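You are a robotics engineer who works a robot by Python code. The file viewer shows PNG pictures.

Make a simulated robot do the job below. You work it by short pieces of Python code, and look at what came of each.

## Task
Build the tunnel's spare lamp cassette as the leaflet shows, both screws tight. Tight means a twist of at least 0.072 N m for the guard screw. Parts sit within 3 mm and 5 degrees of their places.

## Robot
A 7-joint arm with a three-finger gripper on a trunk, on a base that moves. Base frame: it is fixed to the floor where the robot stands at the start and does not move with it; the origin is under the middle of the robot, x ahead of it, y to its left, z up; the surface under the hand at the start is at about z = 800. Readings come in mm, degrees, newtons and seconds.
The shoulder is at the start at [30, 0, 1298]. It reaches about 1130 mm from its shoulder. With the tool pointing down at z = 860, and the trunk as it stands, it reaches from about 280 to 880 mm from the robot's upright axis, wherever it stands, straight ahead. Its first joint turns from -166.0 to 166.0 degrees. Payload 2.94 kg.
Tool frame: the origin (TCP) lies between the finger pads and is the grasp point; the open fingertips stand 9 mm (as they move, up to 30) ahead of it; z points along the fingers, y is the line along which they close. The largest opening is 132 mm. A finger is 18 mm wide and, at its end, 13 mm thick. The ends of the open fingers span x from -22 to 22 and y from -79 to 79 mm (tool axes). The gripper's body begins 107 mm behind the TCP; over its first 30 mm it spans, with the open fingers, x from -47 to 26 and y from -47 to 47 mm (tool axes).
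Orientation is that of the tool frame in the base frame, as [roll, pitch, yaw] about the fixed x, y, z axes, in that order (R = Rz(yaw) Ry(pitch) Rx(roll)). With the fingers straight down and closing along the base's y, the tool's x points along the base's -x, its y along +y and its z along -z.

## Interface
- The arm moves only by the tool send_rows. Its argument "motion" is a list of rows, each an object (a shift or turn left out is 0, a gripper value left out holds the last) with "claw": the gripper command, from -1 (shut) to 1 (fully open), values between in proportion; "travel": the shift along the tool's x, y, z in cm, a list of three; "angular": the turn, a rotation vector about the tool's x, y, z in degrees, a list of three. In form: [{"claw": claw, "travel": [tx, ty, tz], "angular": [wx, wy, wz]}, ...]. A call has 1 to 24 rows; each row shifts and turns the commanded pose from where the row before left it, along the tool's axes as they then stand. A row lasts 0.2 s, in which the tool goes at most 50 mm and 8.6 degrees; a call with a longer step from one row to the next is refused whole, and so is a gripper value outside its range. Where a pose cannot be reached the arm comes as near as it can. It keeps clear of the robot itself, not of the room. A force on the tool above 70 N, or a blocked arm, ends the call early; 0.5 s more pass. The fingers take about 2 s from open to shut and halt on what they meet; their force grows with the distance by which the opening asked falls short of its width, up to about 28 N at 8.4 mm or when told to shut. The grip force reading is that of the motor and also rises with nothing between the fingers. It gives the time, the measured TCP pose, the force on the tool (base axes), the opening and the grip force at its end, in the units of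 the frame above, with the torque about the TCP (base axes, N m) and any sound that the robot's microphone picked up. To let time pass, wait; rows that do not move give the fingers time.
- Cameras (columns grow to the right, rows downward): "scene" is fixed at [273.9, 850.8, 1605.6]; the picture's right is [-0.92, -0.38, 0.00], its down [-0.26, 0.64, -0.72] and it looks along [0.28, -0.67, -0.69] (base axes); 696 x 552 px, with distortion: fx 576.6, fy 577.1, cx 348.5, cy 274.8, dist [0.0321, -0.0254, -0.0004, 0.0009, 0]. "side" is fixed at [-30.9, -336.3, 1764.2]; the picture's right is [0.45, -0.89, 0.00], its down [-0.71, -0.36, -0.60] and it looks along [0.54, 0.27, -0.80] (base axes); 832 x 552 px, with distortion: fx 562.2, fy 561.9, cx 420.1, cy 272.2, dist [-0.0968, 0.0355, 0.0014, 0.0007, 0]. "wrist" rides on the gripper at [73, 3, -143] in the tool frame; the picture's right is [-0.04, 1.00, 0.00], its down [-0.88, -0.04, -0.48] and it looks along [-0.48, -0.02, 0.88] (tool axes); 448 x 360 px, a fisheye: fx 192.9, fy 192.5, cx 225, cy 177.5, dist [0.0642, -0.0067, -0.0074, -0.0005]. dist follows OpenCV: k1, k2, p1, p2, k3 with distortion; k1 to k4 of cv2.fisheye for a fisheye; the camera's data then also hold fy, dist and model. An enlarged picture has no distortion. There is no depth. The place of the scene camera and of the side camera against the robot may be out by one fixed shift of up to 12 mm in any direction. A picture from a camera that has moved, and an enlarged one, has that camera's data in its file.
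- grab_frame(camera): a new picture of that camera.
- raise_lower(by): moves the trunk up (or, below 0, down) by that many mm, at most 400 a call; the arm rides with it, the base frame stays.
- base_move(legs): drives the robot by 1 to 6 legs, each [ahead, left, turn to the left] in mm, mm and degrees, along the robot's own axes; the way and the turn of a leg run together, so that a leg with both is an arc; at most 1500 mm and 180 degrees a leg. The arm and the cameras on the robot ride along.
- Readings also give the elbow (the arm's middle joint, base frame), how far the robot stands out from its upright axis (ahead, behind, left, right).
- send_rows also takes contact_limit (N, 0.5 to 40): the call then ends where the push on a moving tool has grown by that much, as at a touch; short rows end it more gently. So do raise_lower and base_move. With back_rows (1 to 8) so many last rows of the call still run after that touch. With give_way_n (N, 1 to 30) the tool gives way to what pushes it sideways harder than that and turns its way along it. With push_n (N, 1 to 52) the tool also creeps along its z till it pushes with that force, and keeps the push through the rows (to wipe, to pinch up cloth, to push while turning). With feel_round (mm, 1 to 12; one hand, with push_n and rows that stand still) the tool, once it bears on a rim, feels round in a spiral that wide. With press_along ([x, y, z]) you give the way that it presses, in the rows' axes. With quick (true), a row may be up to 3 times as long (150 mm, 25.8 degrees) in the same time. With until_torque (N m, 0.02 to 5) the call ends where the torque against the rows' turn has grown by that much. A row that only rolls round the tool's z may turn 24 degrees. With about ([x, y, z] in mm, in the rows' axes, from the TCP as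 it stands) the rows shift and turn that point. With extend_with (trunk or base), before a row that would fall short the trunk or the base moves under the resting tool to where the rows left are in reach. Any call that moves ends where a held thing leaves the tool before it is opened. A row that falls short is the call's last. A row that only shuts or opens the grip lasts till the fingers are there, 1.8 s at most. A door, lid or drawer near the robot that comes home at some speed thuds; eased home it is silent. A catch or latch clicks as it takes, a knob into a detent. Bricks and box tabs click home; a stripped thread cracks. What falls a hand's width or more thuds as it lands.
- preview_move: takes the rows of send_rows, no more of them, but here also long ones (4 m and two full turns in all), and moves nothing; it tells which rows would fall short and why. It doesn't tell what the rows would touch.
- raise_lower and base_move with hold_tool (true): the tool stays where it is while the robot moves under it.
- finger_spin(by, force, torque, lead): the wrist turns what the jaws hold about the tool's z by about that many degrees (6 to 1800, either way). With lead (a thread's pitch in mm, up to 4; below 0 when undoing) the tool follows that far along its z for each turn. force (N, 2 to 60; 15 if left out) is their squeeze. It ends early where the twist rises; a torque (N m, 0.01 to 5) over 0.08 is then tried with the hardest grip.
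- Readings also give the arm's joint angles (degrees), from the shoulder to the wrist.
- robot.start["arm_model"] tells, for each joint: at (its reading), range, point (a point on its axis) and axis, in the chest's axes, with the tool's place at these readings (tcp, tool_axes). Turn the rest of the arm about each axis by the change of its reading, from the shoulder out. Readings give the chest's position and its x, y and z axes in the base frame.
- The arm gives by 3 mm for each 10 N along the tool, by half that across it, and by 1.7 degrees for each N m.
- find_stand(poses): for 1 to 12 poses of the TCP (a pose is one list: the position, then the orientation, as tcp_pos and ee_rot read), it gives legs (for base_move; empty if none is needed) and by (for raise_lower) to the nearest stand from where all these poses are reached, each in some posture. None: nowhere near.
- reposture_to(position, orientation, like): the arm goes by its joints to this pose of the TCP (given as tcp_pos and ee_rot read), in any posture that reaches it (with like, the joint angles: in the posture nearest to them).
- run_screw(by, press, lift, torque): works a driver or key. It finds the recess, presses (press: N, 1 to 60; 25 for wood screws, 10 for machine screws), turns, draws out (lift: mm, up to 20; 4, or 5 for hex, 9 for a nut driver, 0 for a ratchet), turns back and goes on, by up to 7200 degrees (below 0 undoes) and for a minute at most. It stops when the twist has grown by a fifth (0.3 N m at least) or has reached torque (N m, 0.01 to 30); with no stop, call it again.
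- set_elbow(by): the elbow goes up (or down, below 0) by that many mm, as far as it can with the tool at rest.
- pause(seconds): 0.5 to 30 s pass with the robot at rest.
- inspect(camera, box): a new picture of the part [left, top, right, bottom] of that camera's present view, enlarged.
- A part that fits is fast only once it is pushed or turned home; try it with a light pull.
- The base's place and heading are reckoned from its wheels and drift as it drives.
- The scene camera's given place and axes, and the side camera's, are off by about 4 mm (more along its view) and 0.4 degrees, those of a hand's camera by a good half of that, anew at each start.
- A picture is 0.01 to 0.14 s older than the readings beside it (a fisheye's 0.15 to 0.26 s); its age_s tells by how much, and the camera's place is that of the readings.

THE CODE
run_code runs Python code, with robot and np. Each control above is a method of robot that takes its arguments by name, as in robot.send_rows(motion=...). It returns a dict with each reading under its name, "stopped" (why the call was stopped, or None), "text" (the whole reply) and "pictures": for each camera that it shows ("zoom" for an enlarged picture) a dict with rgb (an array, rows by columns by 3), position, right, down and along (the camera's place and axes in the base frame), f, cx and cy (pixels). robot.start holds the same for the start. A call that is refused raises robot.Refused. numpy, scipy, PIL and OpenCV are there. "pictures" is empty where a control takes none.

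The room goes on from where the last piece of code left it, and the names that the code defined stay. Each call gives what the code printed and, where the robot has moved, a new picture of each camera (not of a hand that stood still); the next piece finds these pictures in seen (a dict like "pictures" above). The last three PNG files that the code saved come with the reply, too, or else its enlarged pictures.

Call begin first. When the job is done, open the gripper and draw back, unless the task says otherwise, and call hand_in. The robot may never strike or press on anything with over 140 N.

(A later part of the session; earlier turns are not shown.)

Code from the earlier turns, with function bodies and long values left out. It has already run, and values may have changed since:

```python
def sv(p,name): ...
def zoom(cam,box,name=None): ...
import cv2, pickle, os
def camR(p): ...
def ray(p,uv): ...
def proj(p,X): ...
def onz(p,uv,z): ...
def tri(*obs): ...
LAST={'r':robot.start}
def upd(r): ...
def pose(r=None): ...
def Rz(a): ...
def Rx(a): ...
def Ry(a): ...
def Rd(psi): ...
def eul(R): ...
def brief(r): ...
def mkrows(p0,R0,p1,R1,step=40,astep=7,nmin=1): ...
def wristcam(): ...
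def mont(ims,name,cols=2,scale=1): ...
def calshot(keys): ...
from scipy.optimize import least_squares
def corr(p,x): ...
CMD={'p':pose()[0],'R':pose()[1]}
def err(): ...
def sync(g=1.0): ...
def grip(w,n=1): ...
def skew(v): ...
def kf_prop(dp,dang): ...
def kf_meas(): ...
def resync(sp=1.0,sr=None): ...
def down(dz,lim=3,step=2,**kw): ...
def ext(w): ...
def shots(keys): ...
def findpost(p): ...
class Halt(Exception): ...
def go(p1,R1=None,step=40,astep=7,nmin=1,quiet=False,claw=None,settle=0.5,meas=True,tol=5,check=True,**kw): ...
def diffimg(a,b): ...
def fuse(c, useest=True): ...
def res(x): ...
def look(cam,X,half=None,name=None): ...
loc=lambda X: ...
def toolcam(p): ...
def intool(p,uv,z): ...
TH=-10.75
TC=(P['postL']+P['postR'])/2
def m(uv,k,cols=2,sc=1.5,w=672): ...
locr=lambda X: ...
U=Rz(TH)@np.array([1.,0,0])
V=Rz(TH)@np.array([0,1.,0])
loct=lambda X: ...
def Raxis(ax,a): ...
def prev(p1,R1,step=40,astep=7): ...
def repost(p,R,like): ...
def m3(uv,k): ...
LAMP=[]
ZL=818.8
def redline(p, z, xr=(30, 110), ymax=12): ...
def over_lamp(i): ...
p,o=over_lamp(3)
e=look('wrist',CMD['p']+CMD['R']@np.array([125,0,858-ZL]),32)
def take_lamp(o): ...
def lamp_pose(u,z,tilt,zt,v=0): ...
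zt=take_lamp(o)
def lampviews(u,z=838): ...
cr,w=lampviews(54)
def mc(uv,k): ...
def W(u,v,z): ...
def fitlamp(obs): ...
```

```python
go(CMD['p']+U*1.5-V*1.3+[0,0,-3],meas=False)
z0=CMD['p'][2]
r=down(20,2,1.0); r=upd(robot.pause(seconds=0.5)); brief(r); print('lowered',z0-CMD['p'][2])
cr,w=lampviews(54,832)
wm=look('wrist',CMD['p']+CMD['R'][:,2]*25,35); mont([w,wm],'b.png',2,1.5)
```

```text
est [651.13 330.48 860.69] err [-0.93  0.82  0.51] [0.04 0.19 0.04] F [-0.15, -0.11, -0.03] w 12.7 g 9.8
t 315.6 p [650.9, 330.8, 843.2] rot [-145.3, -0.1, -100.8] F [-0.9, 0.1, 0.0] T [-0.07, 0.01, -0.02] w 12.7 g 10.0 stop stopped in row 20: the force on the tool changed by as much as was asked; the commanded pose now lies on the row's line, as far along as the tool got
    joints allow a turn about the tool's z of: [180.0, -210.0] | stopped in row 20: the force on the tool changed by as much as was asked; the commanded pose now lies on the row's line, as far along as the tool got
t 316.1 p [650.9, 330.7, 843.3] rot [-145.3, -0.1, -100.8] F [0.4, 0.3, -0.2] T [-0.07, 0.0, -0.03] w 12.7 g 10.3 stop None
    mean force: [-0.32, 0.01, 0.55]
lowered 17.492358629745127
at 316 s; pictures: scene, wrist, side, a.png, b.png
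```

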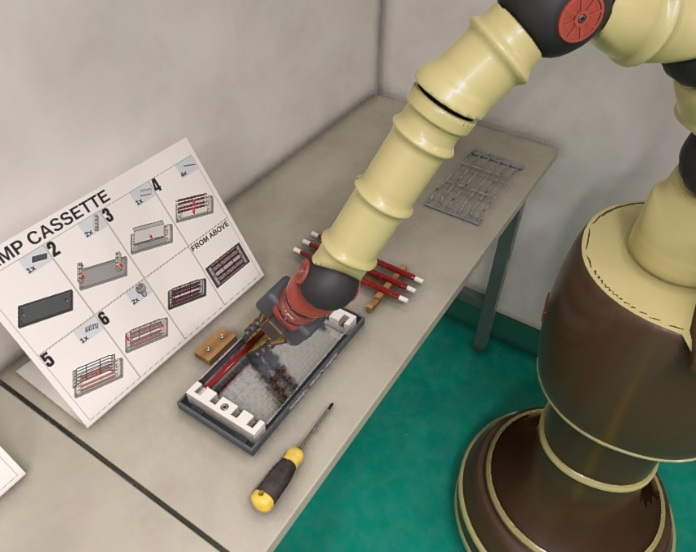

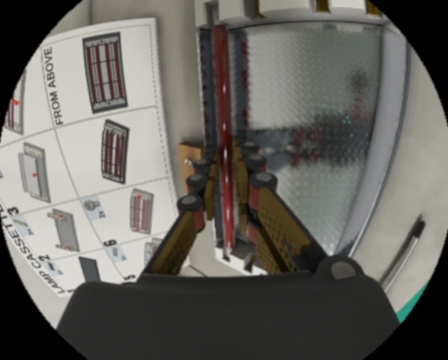

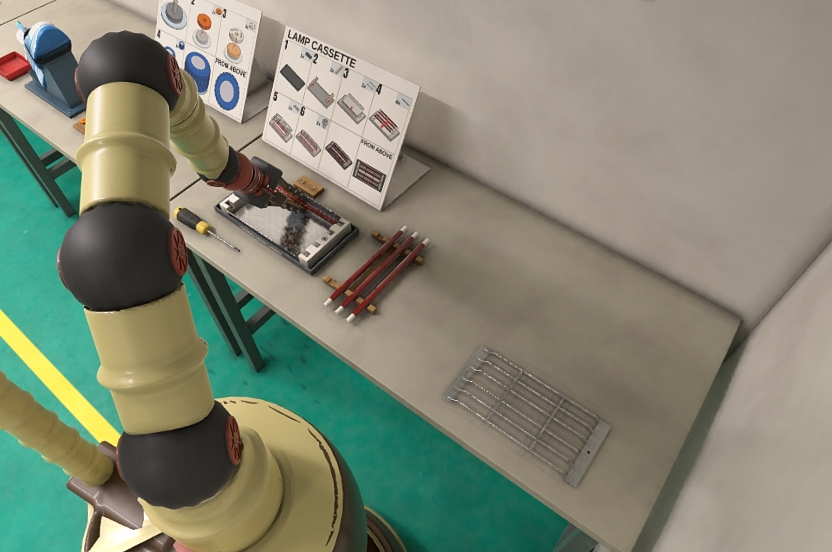

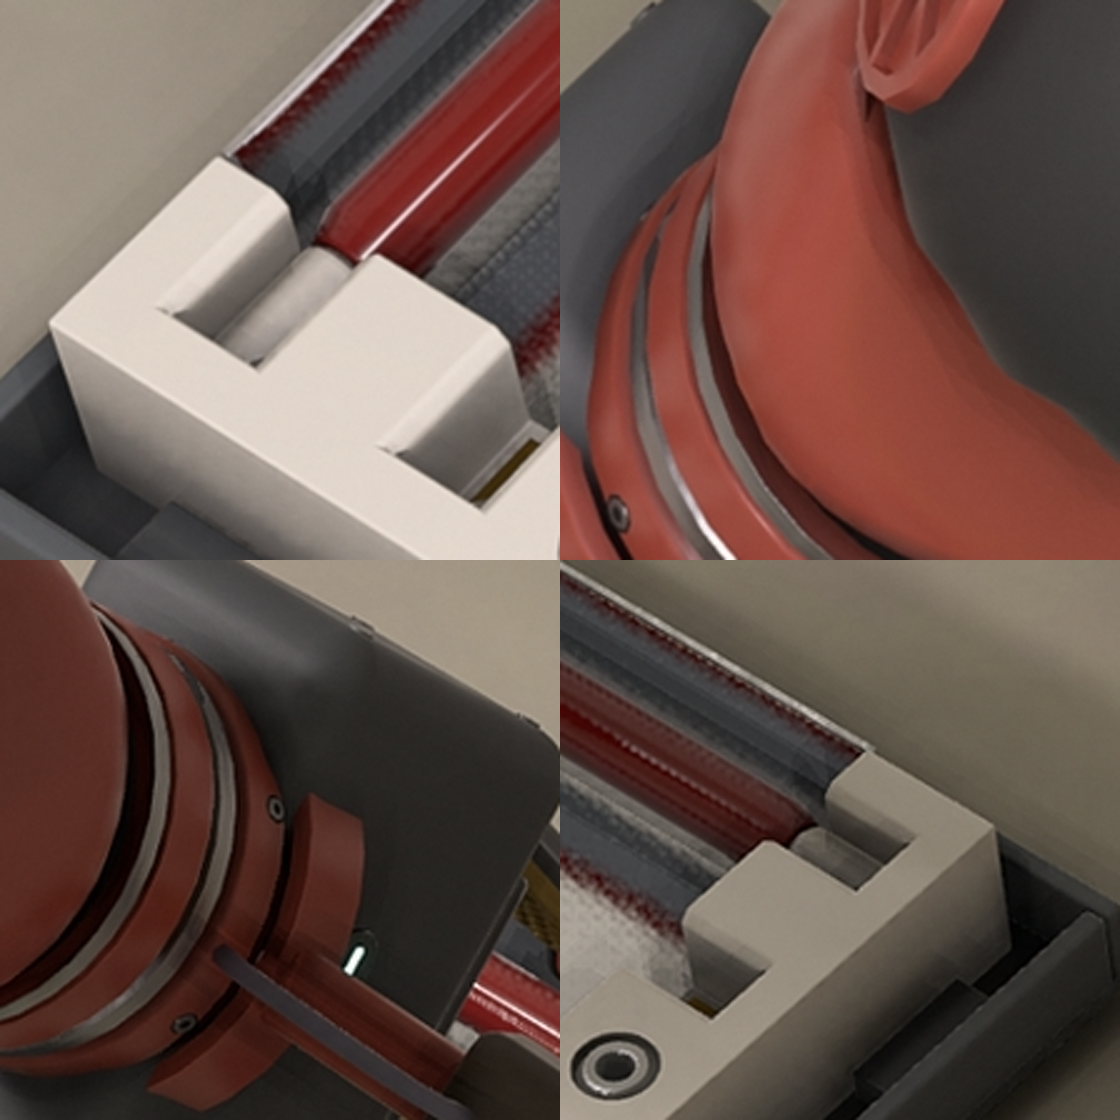

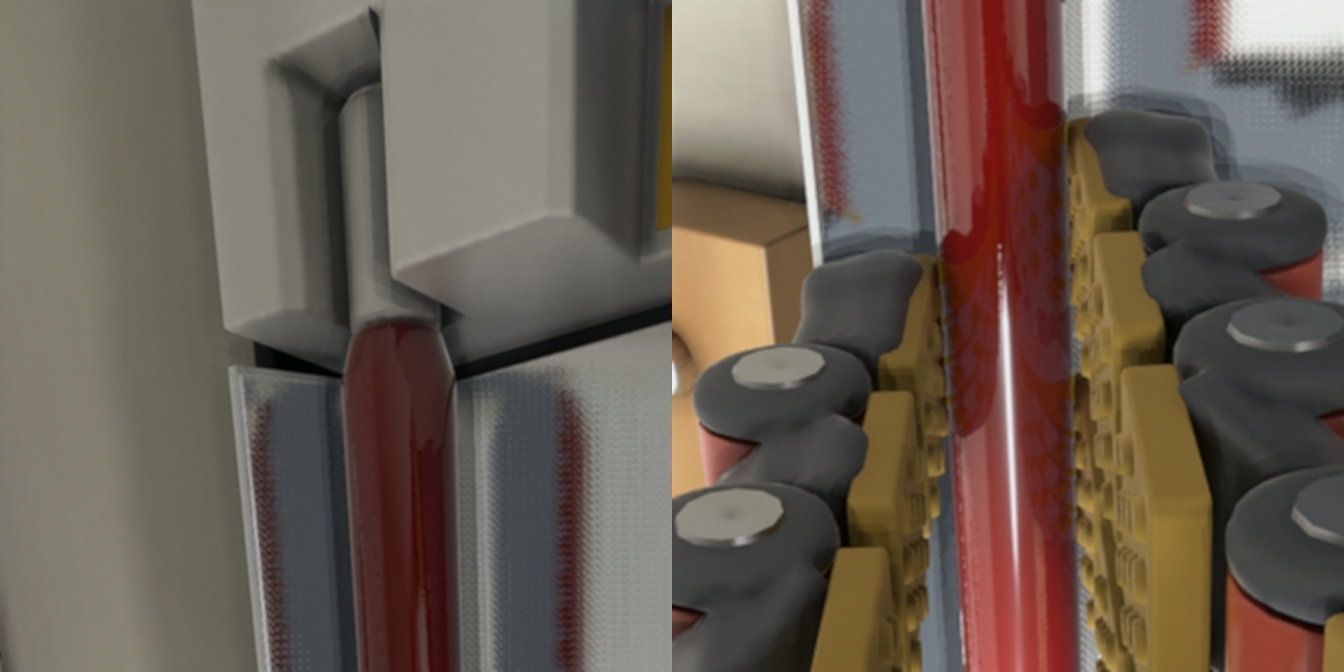

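```python
def release_lamp():
    grip(17)
    go(CMD['p']-CMD['R'][:,2]*14,step=3,contact_limit=3)
    go(CMD['p']-CMD['R'][:,2]*30+[0,0,20],step=15)
release_lamp()
go([600,300,915],Rd(TH+90),astep=5); print(LAST['r']['joint angles'])
p,o=over_lamp(2)
mont([p],'a.png',1,1.5)
```

```text
t 316.7 p [651.1, 330.9, 842.7] rot [-144.9, 0.0, -100.8] F [0.2, 0.2, -0.3] T [0.01, -0.01, 0.01] w 17.0 g 0.0 stop None
    mean force: [-0.05, 0.2, 0.01] | joints allow a turn about the tool's z of: [180.0, -210.0]
est [643.13 332.18 855.18] err [ 0.19 -0.2   0.83] [-0.01 -0.11 -0.06] F [0.24, -0.18, 0.0] w 17.0 g 0.0
est [625.82 335.05 899.57] err [-1.02 -0.89 -0.45] [-0.01 -0.09 -0.05] F [0.42, -0.18, 0.22] w 17.0 g 0.0
est [600.   300.27 915.15] err [0.  0.9 0.5] [ 0.12  0.08 -0.15] F [0.17, -0.2, -0.29] w 17.0 g 0.1
[-27.7, 37.5, 7.3, 91.7, 0.1, 43.1, -51.5]
est [577.22  99.7  914.39] err [-1.02 -0.21 -1.65] [0.06 0.29 0.25] F [0.14, 0.01, 0.23] w 17.0 g 0.0
est [577.39  99.65 857.77] err [-0.72 -0.51 -0.7 ] [0.03 0.24 0.21] F [0.23, 0.1, -0.01] w 17.0 g 0.1
line (np.float64(-0.9830683480791506), np.float64(0.6731090014028305), np.float64(12.37079663116604), 18)
at 328 s; pictures: scene, wrist, side, a.png
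```

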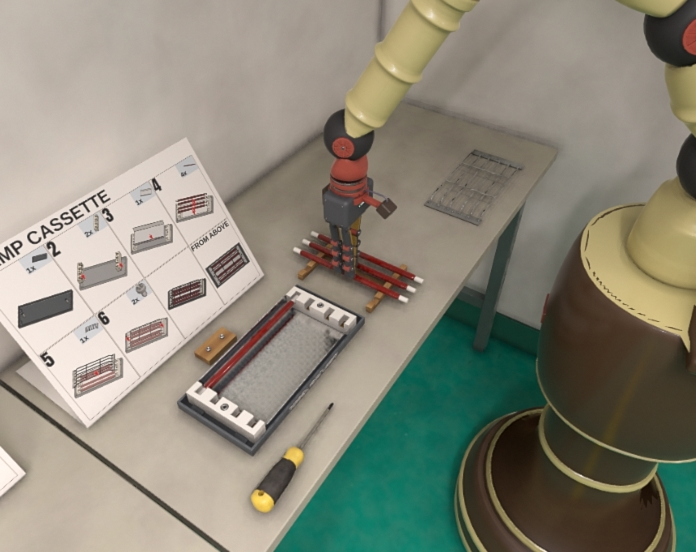

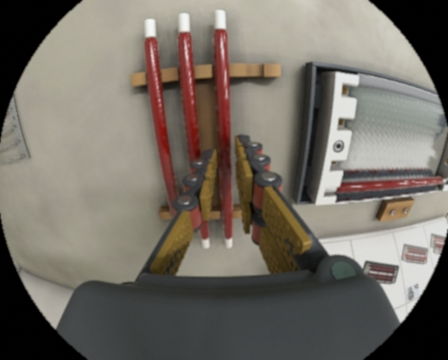

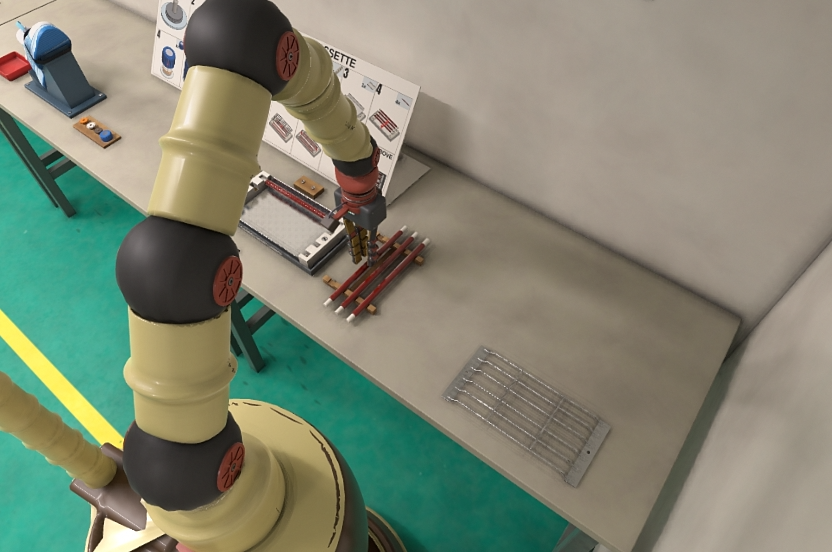

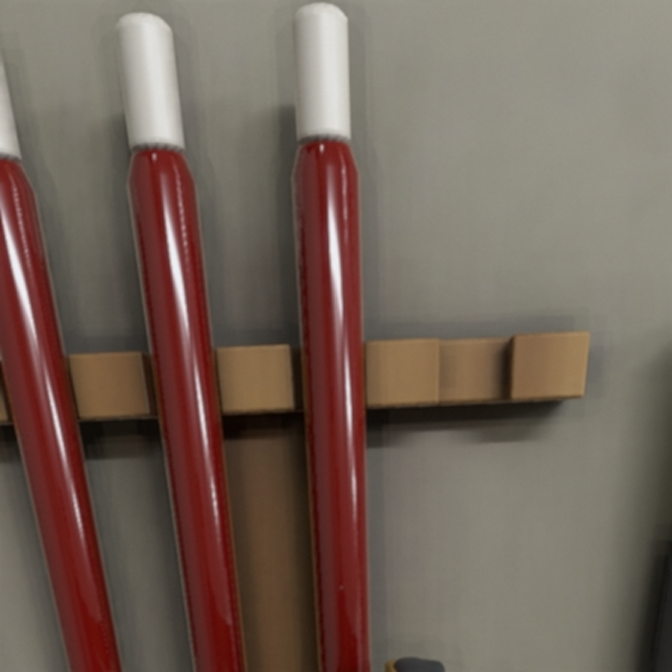

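```python
zt=take_lamp((o[0]+0.2,))
go(*lamp_pose(0,880,0,zt),step=25,astep=5)
go(*lamp_pose(-54,865,35,zt),step=15,astep=4)
print(LAST['r']['joint angles'])
go(*lamp_pose(-54,844,35,zt,-0.7),step=5,contact_limit=3)
cr,w=lampviews(-54)
```

```text
est [576.95  98.35 843.05] err [-0.87 -0.59  0.2 ] [0.02 0.24 0.22] F [-0.37, -0.16, -0.2] w 17.0 g 0.1
t 332.0 p [576.6, 97.6, 842.9] rot [-180.0, -0.1, 169.1] F [-0.6, -0.4, 0.5] T [0.0, 0.03, 0.04] w 12.8 g 10.2 stop None
    mean force: [0.0, -0.14, 0.06] | joints allow a turn about the tool's z of: [150.0, -190.0]
t 332.5 p [577.8, 98.6, 843.1] rot [-180.0, -0.1, 169.1] F [0.1, 0.1, 0.3] T [0.03, 0.0, 0.01] w 12.8 g 10.7 stop None
    mean force: [-0.11, -0.16, -0.07]
est [577.17  98.22 853.34] err [ 1.15 -0.65  1.45] [-0.01  0.03 -0.08] F [0.39, -0.42, -0.09] w 12.8 g 10.4
est [577.19  98.16 903.32] err [ 0.13 -0.32 -0.14] [-0.    0.03 -0.07] F [0.19, 0.53, -0.58] w 12.8 g 10.7
est [611.37 339.73 904.51] err [0.6  0.61 0.45] [ 0.22  0.06 -0.35] F [-0.03, -0.08, -0.14] w 12.8 g 9.9
est [571.99 346.54 885.06] err [ 1.28 -1.27  0.63] [-0.04 -0.2   0.35] F [0.01, -0.47, -0.39] w 12.8 g 10.1
[-24.6, 57.7, 5.0, 65.9, 19.5, 81.1, -63.2]
est [571.44 346.26 864.08] err [-0.19 -0.08  0.83] [-0.04 -0.2   0.35] F [-0.16, -0.14, -0.46] w 12.8 g 10.3
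at 345 s; pictures: scene, wrist, side, a.png, b.png
```

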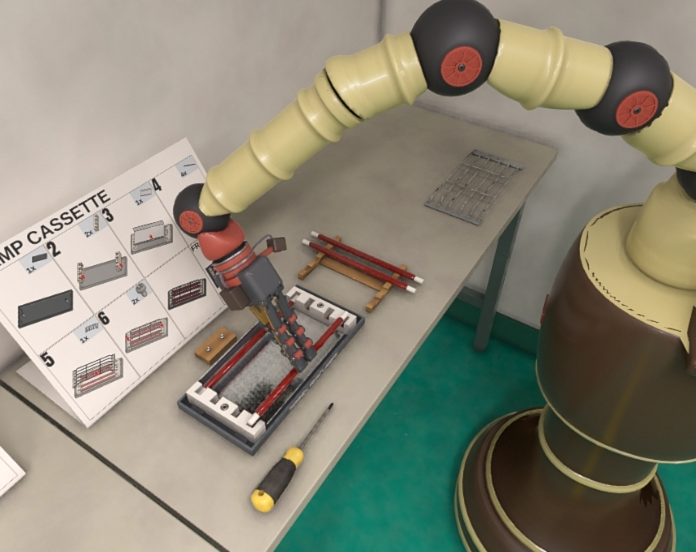

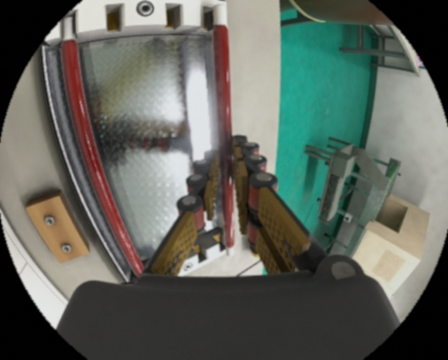

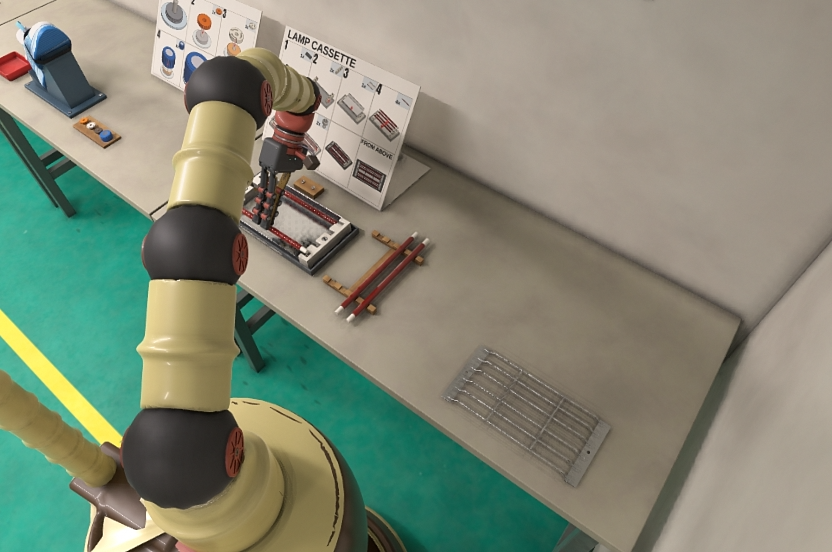

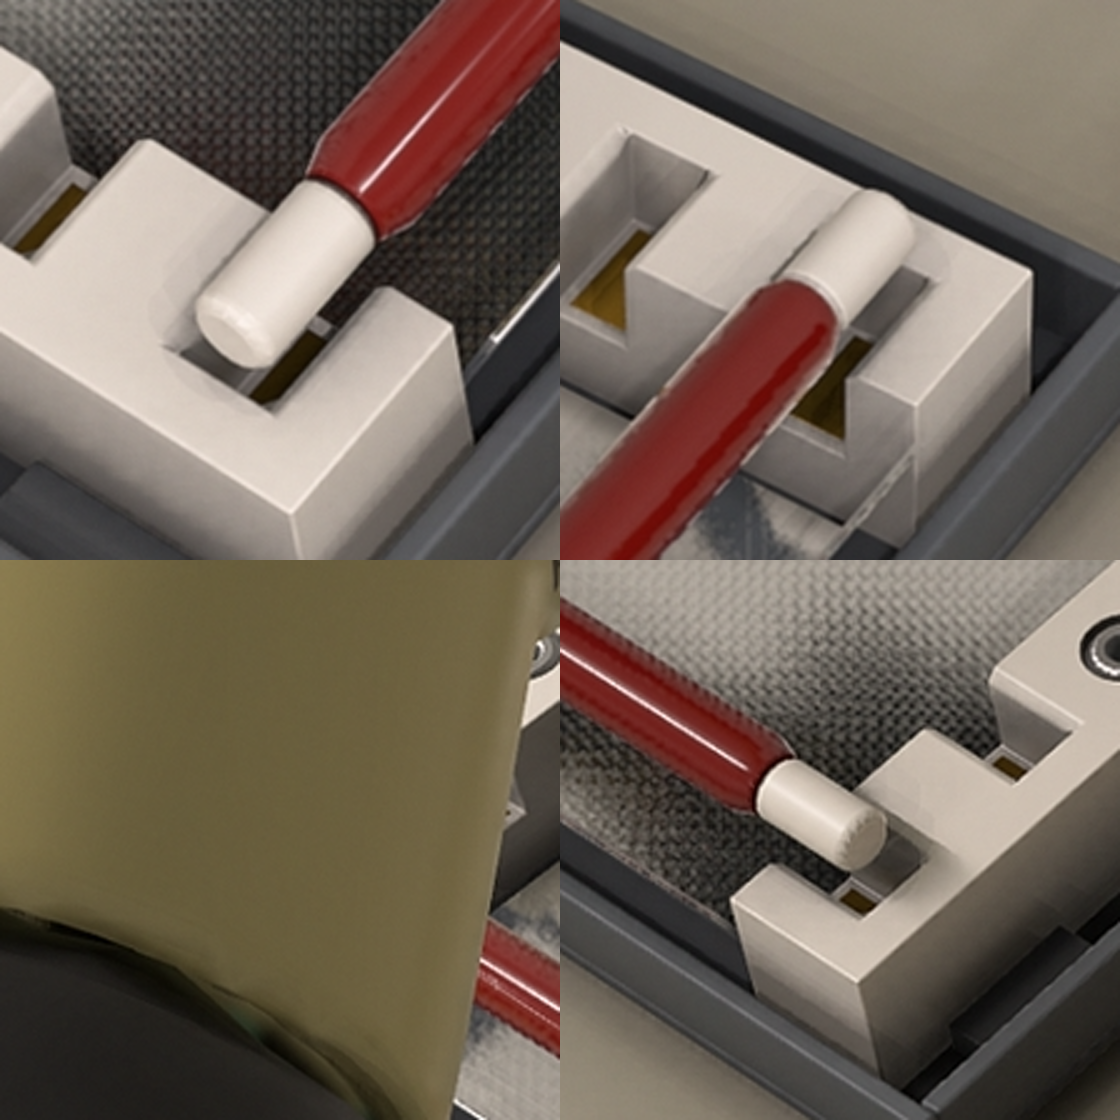

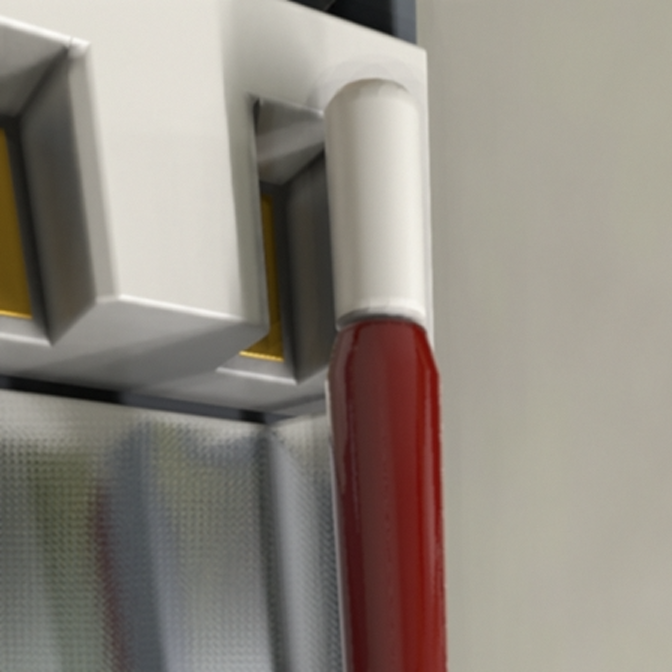

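```python
x=fitlamp([(0,(231,332)),(3,(865,842))])
print('notch ends',loct(onz(cr[0],mc((272,416),0),834)),loct(onz(cr[0],mc((160,345),0),834)),loct(onz(cr[3],mc((865,925),3),834)),loct(onz(cr[3],mc((932,850),3),834)))
def seat(u,x,v=0.2):
    du,dv=u-x[0],v-x[1]; assert max(abs(du),abs(dv))<3.5
    go(CMD['p']+U*du+V*dv+[0,0,841.5-x[2]],meas=False)
    z0=CMD['p'][2]
    r=down(20,2,1.0); r=upd(robot.pause(seconds=0.5)); brief(r); print('lowered',z0-CMD['p'][2])
    return z0-CMD['p'][2]
dz=seat(-53.9,x)
cr,w=lampviews(-54,832)
```

```text
lamp u,v,z,du,dz [-56.04   1.15 844.88  -0.53  -0.26] [ 0.06 -0.01  0.03 -0.06  0.01 -0.03 -0.26 -0.13]
notch ends [-61.12 135.82 834.  ] [-46.3  135.76 834.  ] [ -61.12 -135.63  834.  ] [ -45.2  -133.66  834.  ]
est [573.37 344.93 860.7 ] err [-0.77  0.57  0.1 ] [-0.04 -0.2   0.35] F [0.3, 0.12, -0.37] w 12.8 g 9.7
t 349.6 p [572.9, 343.2, 847.4] rot [145.1, 0.0, -100.7] F [-0.6, -0.3, -0.4] T [0.05, -0.02, 0.0] w 12.8 g 10.0 stop stopped in row 14: the force on the tool changed by as much as was asked; the commanded pose now lies on the row's line, as far along as the tool got
    joints allow a turn about the tool's z of: [230.0, -110.0] | stopped in row 14: the force on the tool changed by as much as was asked; the commanded pose now lies on the row's line, as far along as the tool got
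t 350.1 p [573.1, 343.7, 847.3] rot [144.9, -0.2, -100.8] F [-0.4, 0.9, -0.9] T [0.04, 0.0, -0.02] w 12.8 g 10.2 stop None
    mean force: [-0.05, 0.25, -0.47]
lowered 13.295702437777322
at 350 s; pictures: scene, wrist, side, a.png, b.png
```

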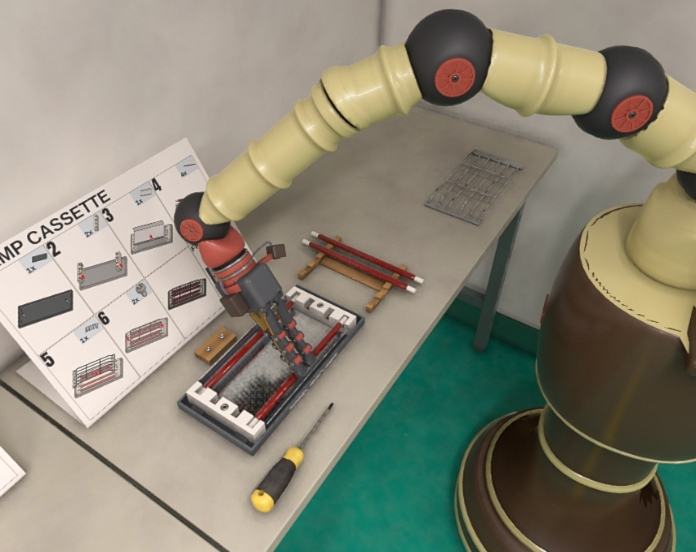

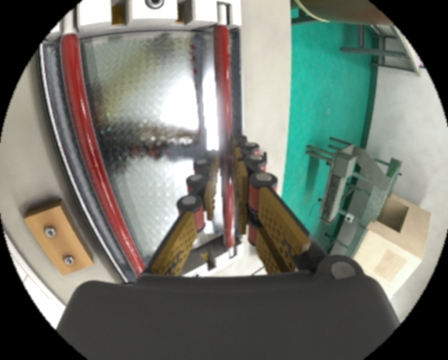

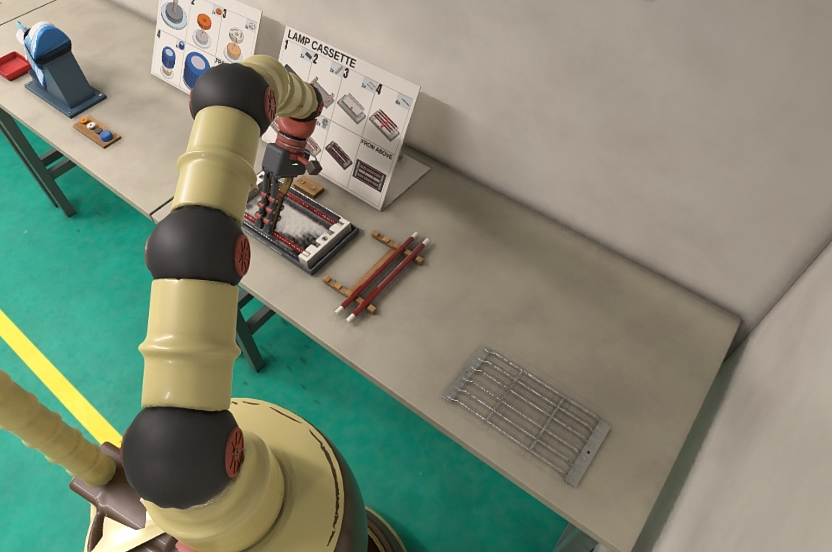

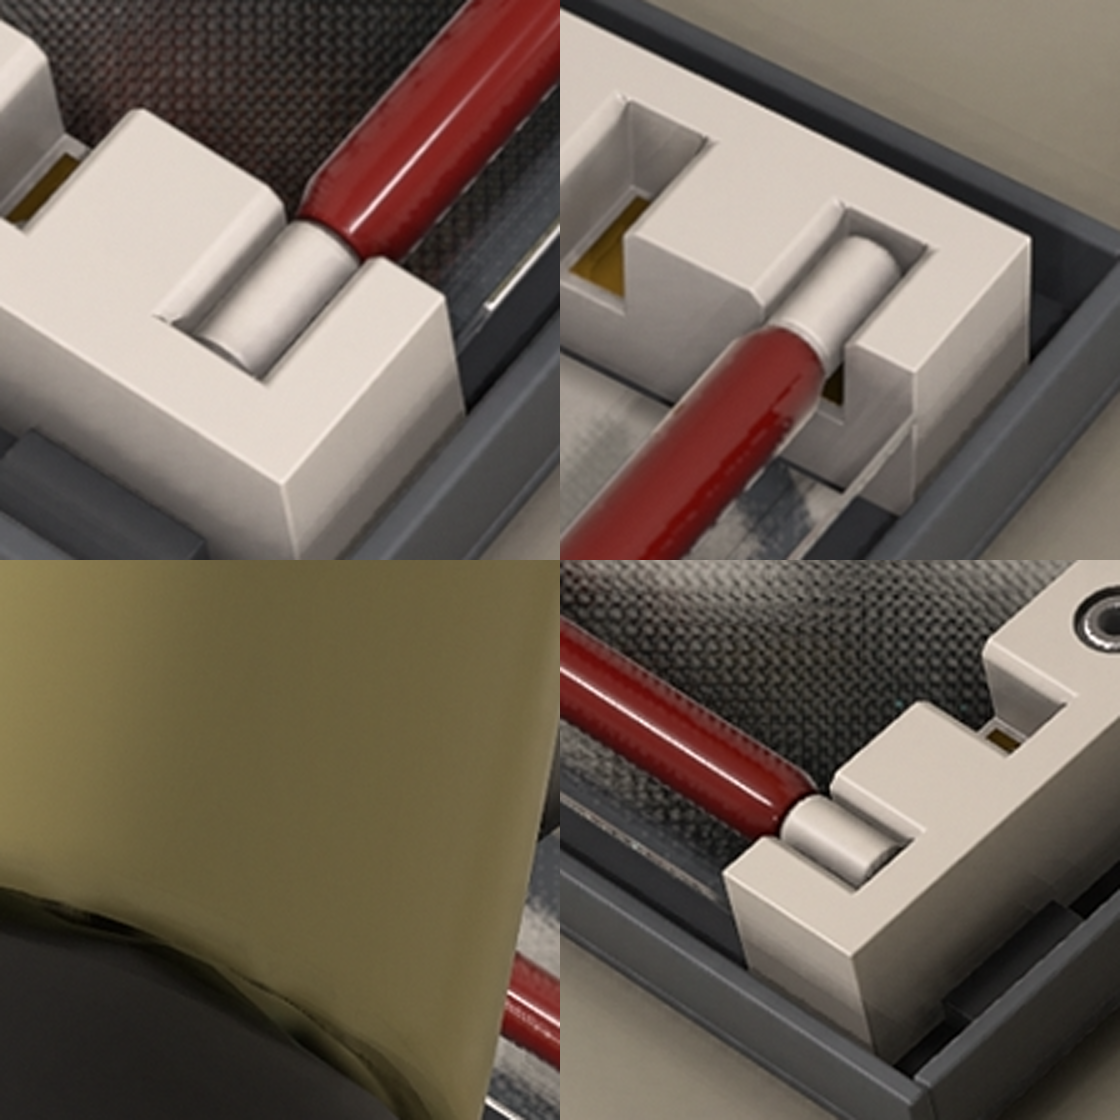

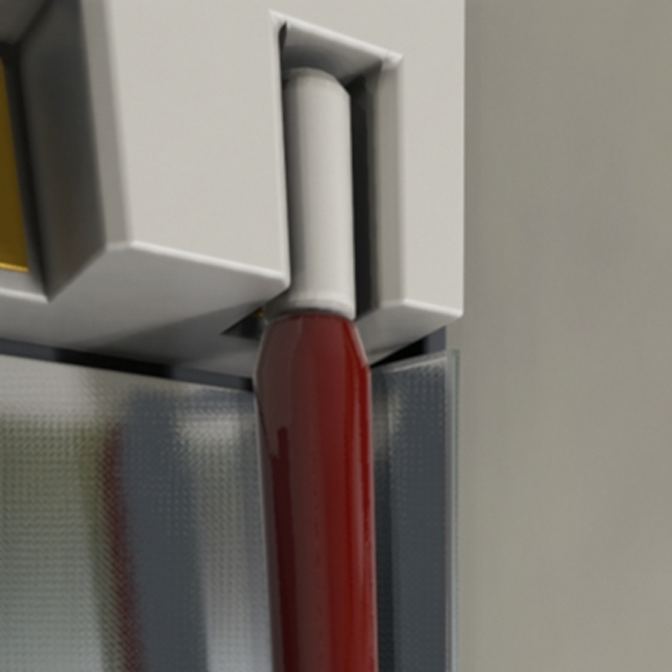

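```python
z0=CMD['p'][2]
r=down(6,2.5,0.7); r=upd(robot.pause(seconds=0.5)); brief(r); print('lowered',z0-CMD['p'][2])
cr,w=lampviews(-54,832)
wm=look('wrist',CMD['p']+CMD['R'][:,2]*25,35); mont([w,wm],'b.png',2,1.5)
```

```text
t 352.6 p [573.7, 345.6, 843.8] rot [144.9, -0.1, -100.8] F [-0.1, -0.4, -0.4] T [0.02, -0.01, -0.06] w 12.8 g 9.7 stop stopped in row 9: the force on the tool changed by as much as was asked; the commanded pose now lies on the row's line, as far along as the tool got
    joints allow a turn about the tool's z of: [230.0, -110.0] | stopped in row 9: the force on the tool changed by as much as was asked; the commanded pose now lies on the row's line, as far along as the tool got
t 353.1 p [573.7, 345.6, 843.9] rot [144.9, -0.1, -100.8] F [0.3, 0.4, 0.2] T [0.06, 0.0, -0.02] w 12.8 g 9.6 stop None
    mean force: [-0.15, -0.63, 0.46]
lowered 3.6000000000000227
at 353 s; pictures: scene, wrist, side, a.png, b.png
```

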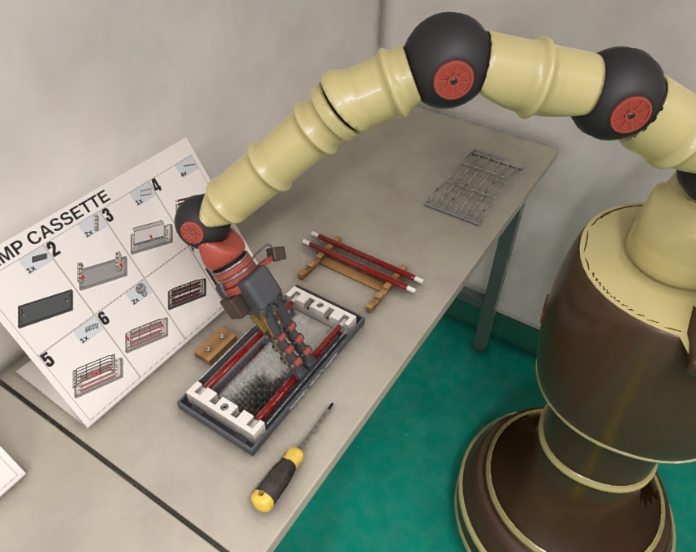

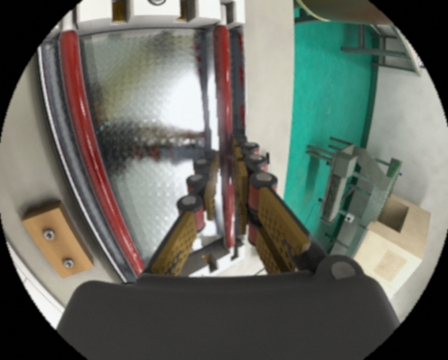

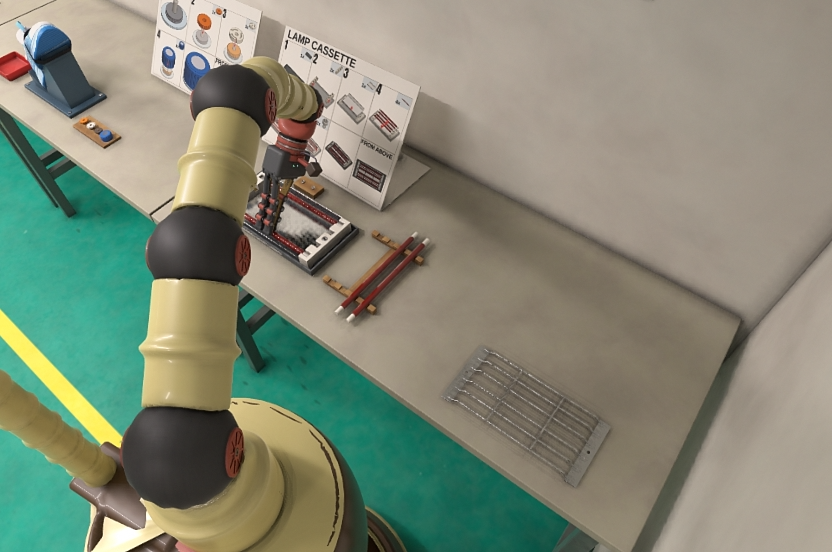

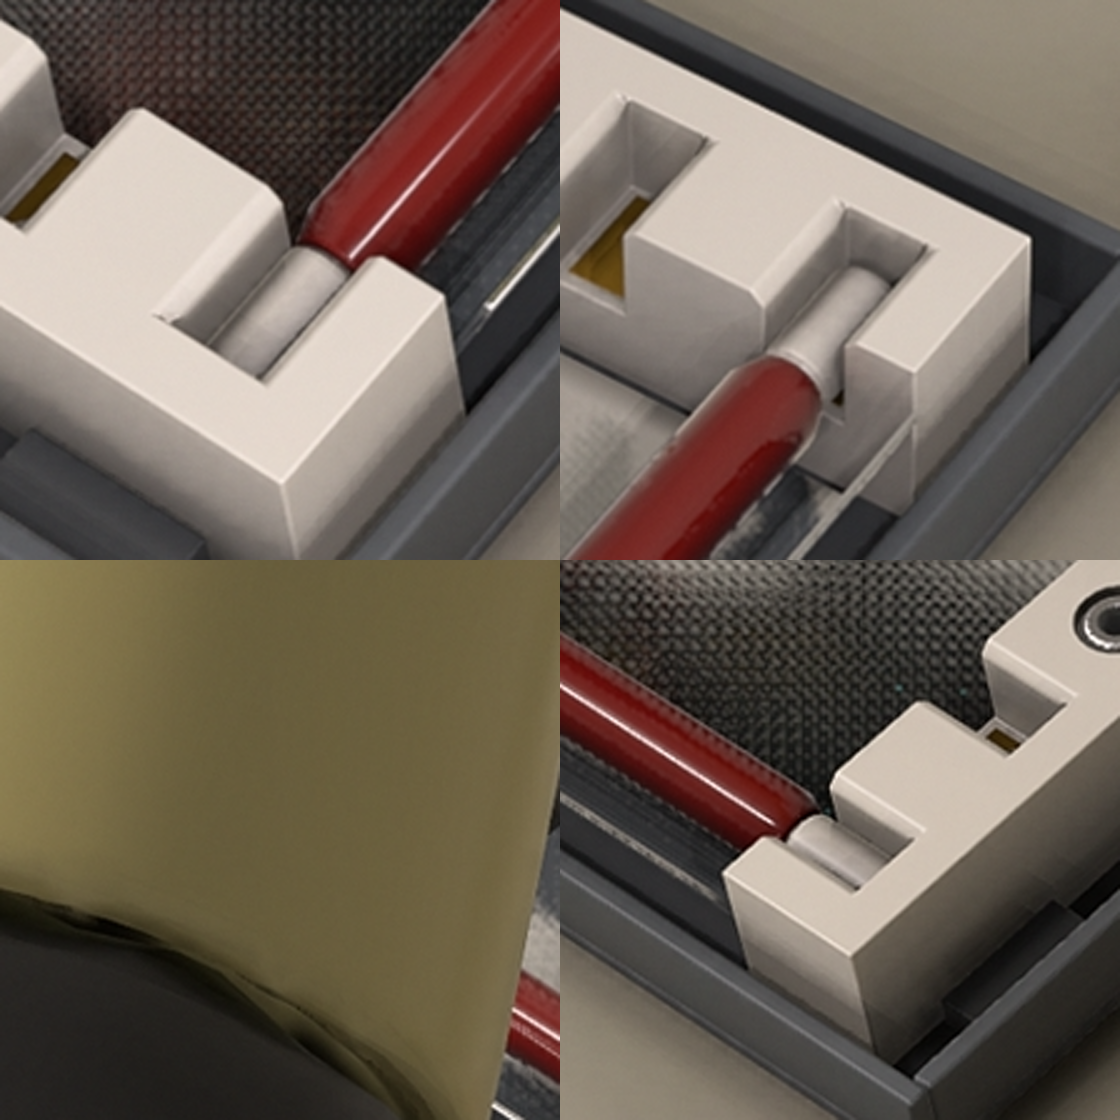

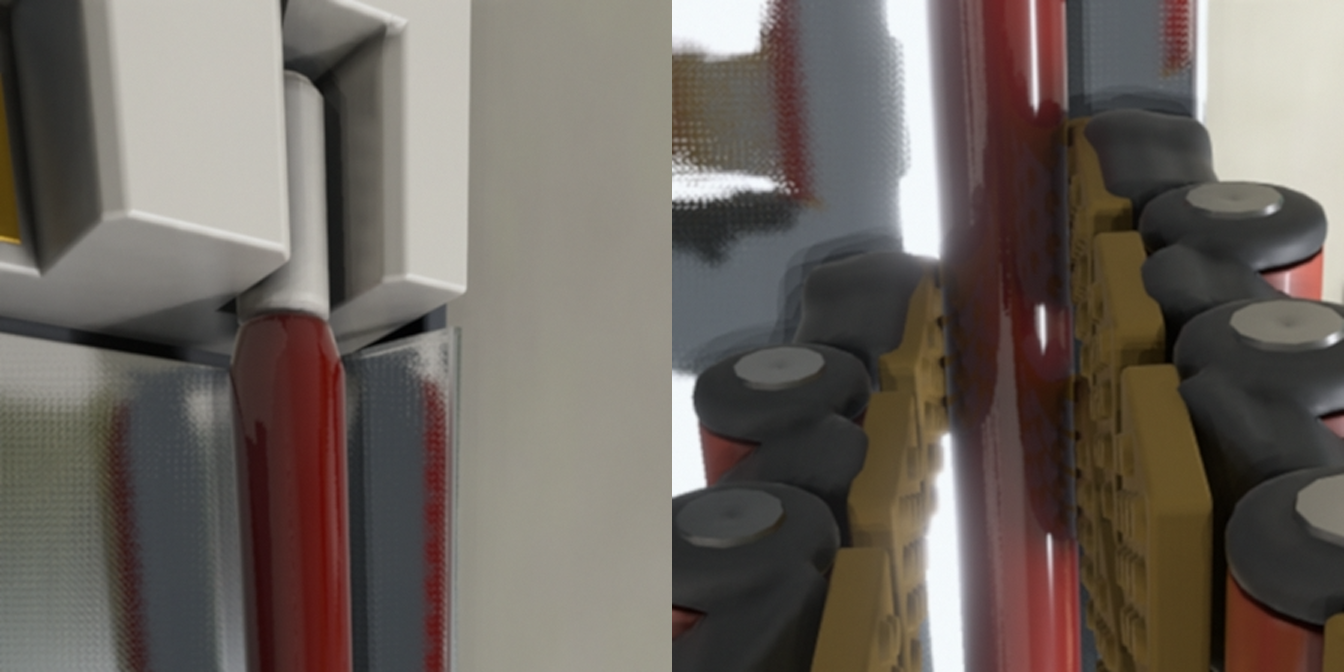

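```python
release_lamp()
go([600,300,915],Rd(TH+90),astep=5)
p,o=over_lamp(1)
assert abs(o[0])<2.5 and abs(o[1])<1.5 and o[3]>10
zt=take_lamp((o[0]+0.1,))
go(*lamp_pose(22,880,0,zt),step=25,astep=5)
go(*lamp_pose(22,844,0,zt,-0.7),step=6,contact_limit=3)
cr,w=lampviews(22)
```

```text
t 353.9 p [574.0, 346.7, 843.2] rot [144.9, -0.2, -100.8] F [0.5, -0.2, 0.7] T [0.02, 0.02, 0.0] w 17.0 g 0.0 stop None
    mean force: [-0.13, -0.25, 0.44] | joints allow a turn about the tool's z of: [230.0, -110.0]
est [581.11 344.83 855.47] err [-0.79  1.2   0.33] [-0.18  0.13 -0.05] F [0.29, -0.33, -0.29] w 17.0 g 0.1
est [598.56 341.7  899.91] err [ 1.38  0.17 -0.34] [-0.15  0.11 -0.04] F [0.1, -0.31, 0.4] w 17.0 g 0.0
est [599.81 299.55 915.36] err [-0.6 -1.4  1.3] [ 0.33  0.14 -0.25] F [-0.22, -0.26, 0.16] w 17.0 g 0.0
est [571.97  70.18 915.66] err [0.8  2.08 0.54] [-0.1   0.02 -0.05] F [-0.08, -0.09, 0.08] w 17.0 g 0.1
est [571.7   68.89 858.14] err [ 0.3  -1.02  0.4 ] [-0.07  0.01 -0.05] F [0.07, -0.19, -0.07] w 17.0 g 0.0
line (np.float64(2.245393461042217), np.float64(-0.20735394075781183), np.float64(12.407478377045091), 18)
est [572.13  70.53 842.65] err [ 0.23 -1.1  -1.4 ] [-0.06  0.01 -0.05] F [-0.1, 0.06, 0.05] w 17.0 g 0.1
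t 369.8 p [571.1, 69.6, 842.0] rot [-179.9, -0.1, 169.1] F [0.2, 0.8, 0.1] T [-0.02, 0.0, 0.01] w 12.9 g 9.9 stop None
    mean force: [0.09, 0.35, 0.12] | joints allow a turn about the tool's z of: [150.0, -190.0]
t 370.3 p [571.1, 69.6, 842.0] rot [-179.9, -0.1, 169.1] F [-0.1, -0.2, 0.0] T [0.0, -0.01, 0.0] w 12.9 g 10.0 stop None
    mean force: [0.06, 0.32, -0.34]
est [572.11  70.3  852.4 ] err [-0.03 -1.13 -1.25] [-0.04  0.11 -0.05] F [-0.42, 0.11, -0.49] w 12.9 g 10.1
est [572.24  70.1  902.52] err [ 0.69 -1.1   0.7 ] [-0.04  0.1  -0.04] F [0.25, -0.07, -0.14] w 12.9 g 9.8
est [633.04 334.86 903.22] err [ 0.68 -1.09 -1.45] [ 0.33  0.14 -0.25] F [0.09, 0.04, -0.37] w 12.9 g 10.4
est [632.79 334.78 867.58] err [ 0.81  0.3  -0.75] [-0.14 -0.18 -0.15] F [-0.04, -0.16, -0.45] w 12.9 g 9.6
at 381 s; pictures: scene, wrist, side, a.png, b.png
```

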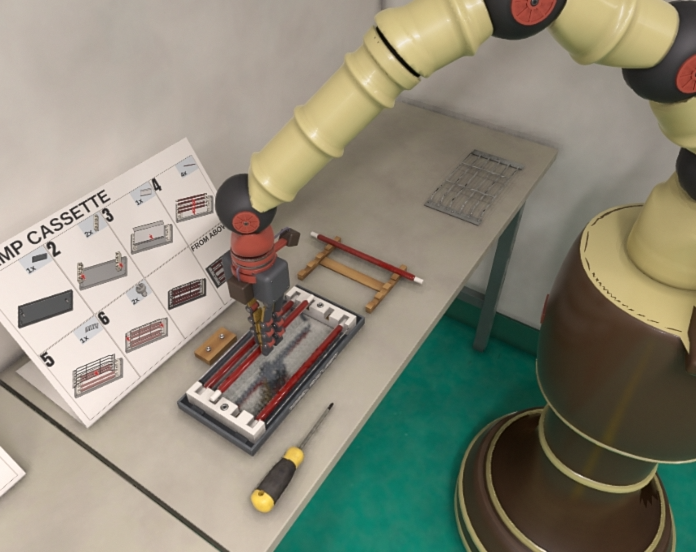

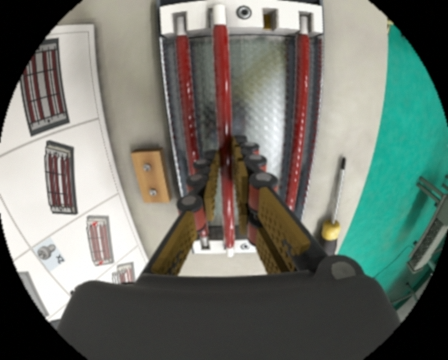

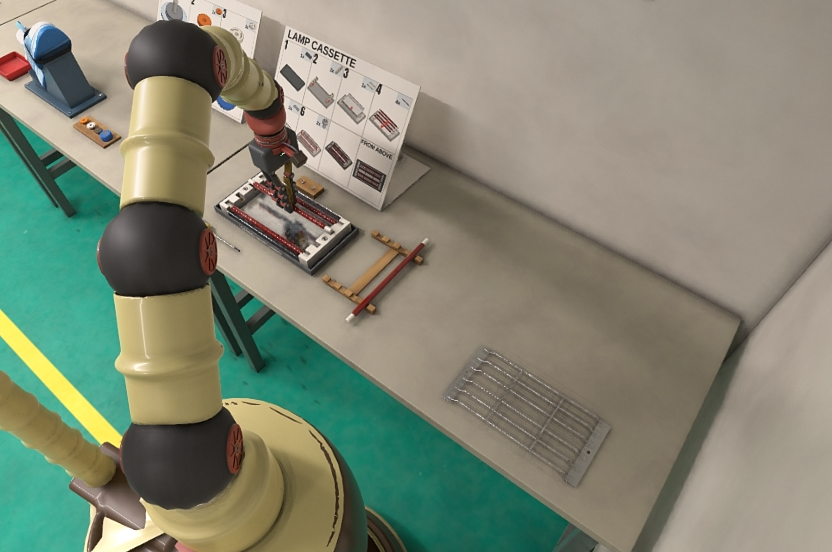

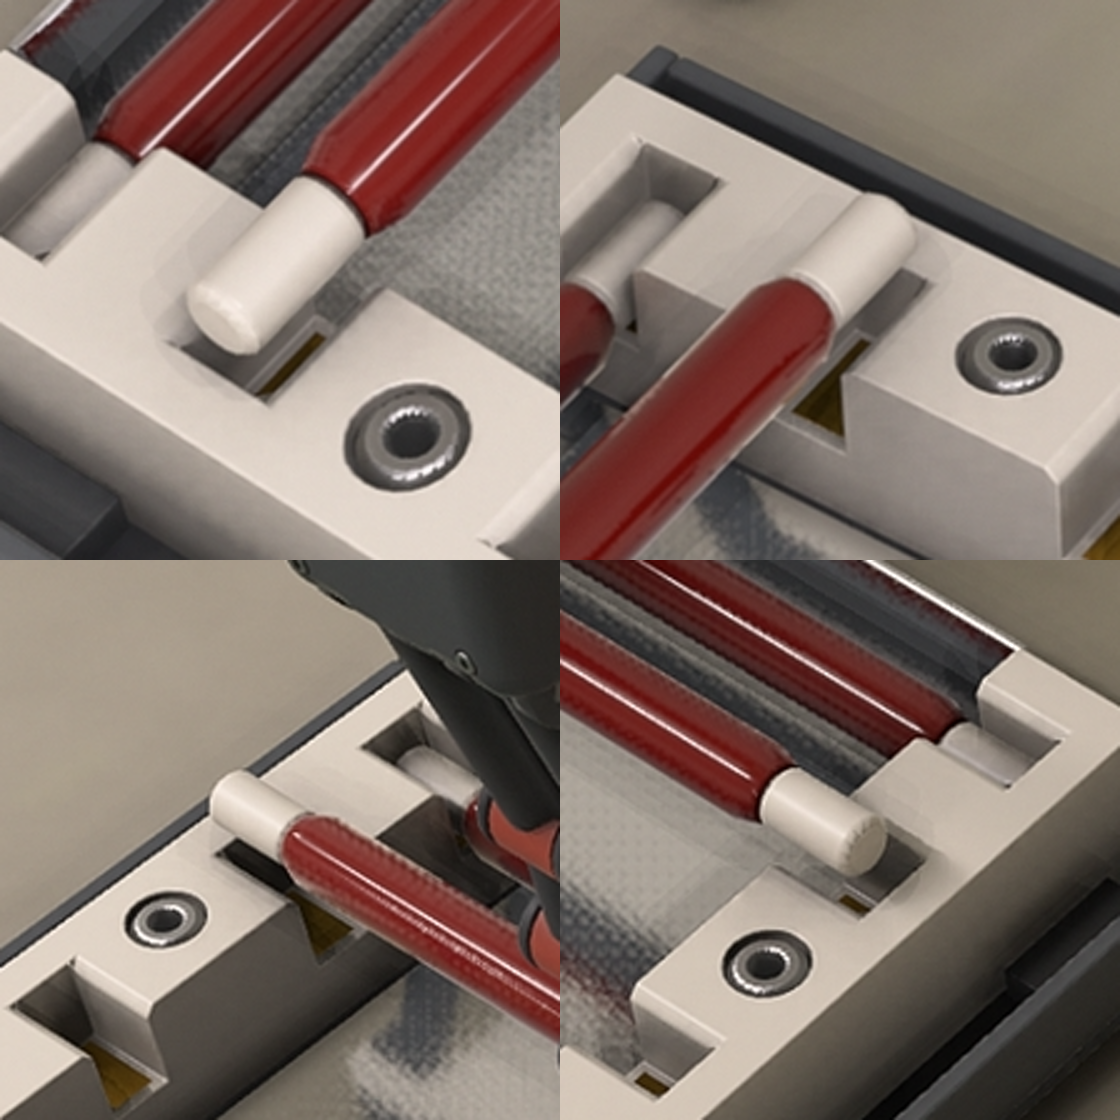

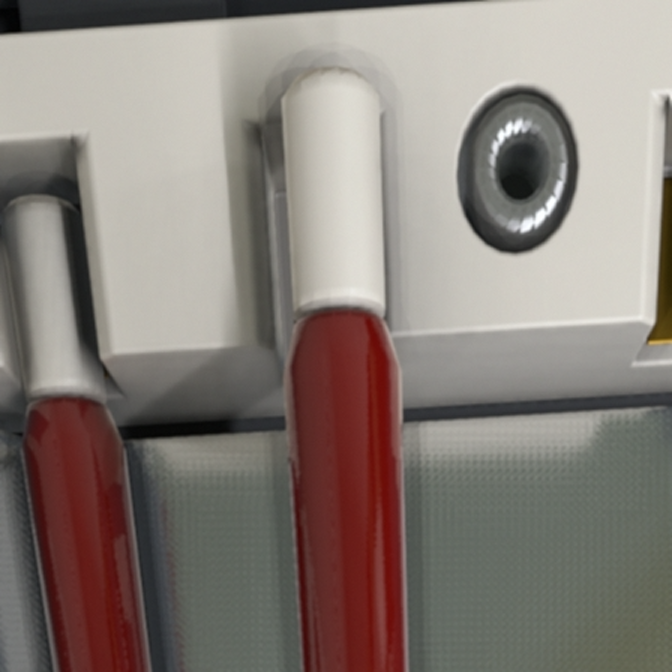

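```python
x=fitlamp([(0,(220,321)),(3,(865,846))])
print('posts',loct(tri((cr[0],mc((410,436),0)),(cr[2],mc((164,918),2)))[0]),loct(tri((cr[1],mc((1013,354),1)),(cr[3],mc((766,963),3)))[0]))
def seat(u,x,v=0.2):
    du,dv=u-x[0],v-x[1]; assert max(abs(du),abs(dv))<3.5
    go(CMD['p']+U*du+V*dv+[0,0,841.5-x[2]],meas=False)
    z0=CMD['p'][2]
    r=down(19.5,2.6,0.9); r=upd(robot.pause(seconds=0.5)); brief(r); print('lowered',z0-CMD['p'][2])
    return z0-CMD['p'][2]
dz=seat(22,x)
cr,w=lampviews(22,832)
```

```text
lamp u,v,z,du,dz [ 20.01   1.17 844.46   0.15   0.09] [-0.02  0.   -0.01  0.02 -0.    0.01  0.07  0.04]
posts [  0.14 130.52 834.57] [  -0.36 -129.62  834.37]
est [634.56 333.46 864.63] err [-0.76  0.34  0.07] [-0.11 -0.14 -0.12] F [0.26, 0.03, -0.21] w 12.9 g 10.0
t 386.1 p [633.9, 333.2, 851.0] rot [-179.9, -0.2, -100.8] F [-2.3, 0.1, -1.1] T [-0.02, 0.05, 0.03] w 12.9 g 10.0 stop stopped in row 18: the force on the tool changed by as much as was asked; the commanded pose now lies on the row's line, as far along as the tool got
    joints allow a turn about the tool's z of: [220.0, -120.0] | stopped in row 18: the force on the tool changed by as much as was asked; the commanded pose now lies on the row's line, as far along as the tool got
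t 386.6 p [633.9, 333.1, 851.1] rot [-180.0, -0.2, -100.8] F [-2.3, 0.2, -1.7] T [0.02, 0.06, 0.06] w 12.9 g 10.3 stop None
    mean force: [-2.23, 0.93, -0.9]
lowered 13.628321078495901
at 387 s; pictures: scene, wrist, side, a.png, b.png
```

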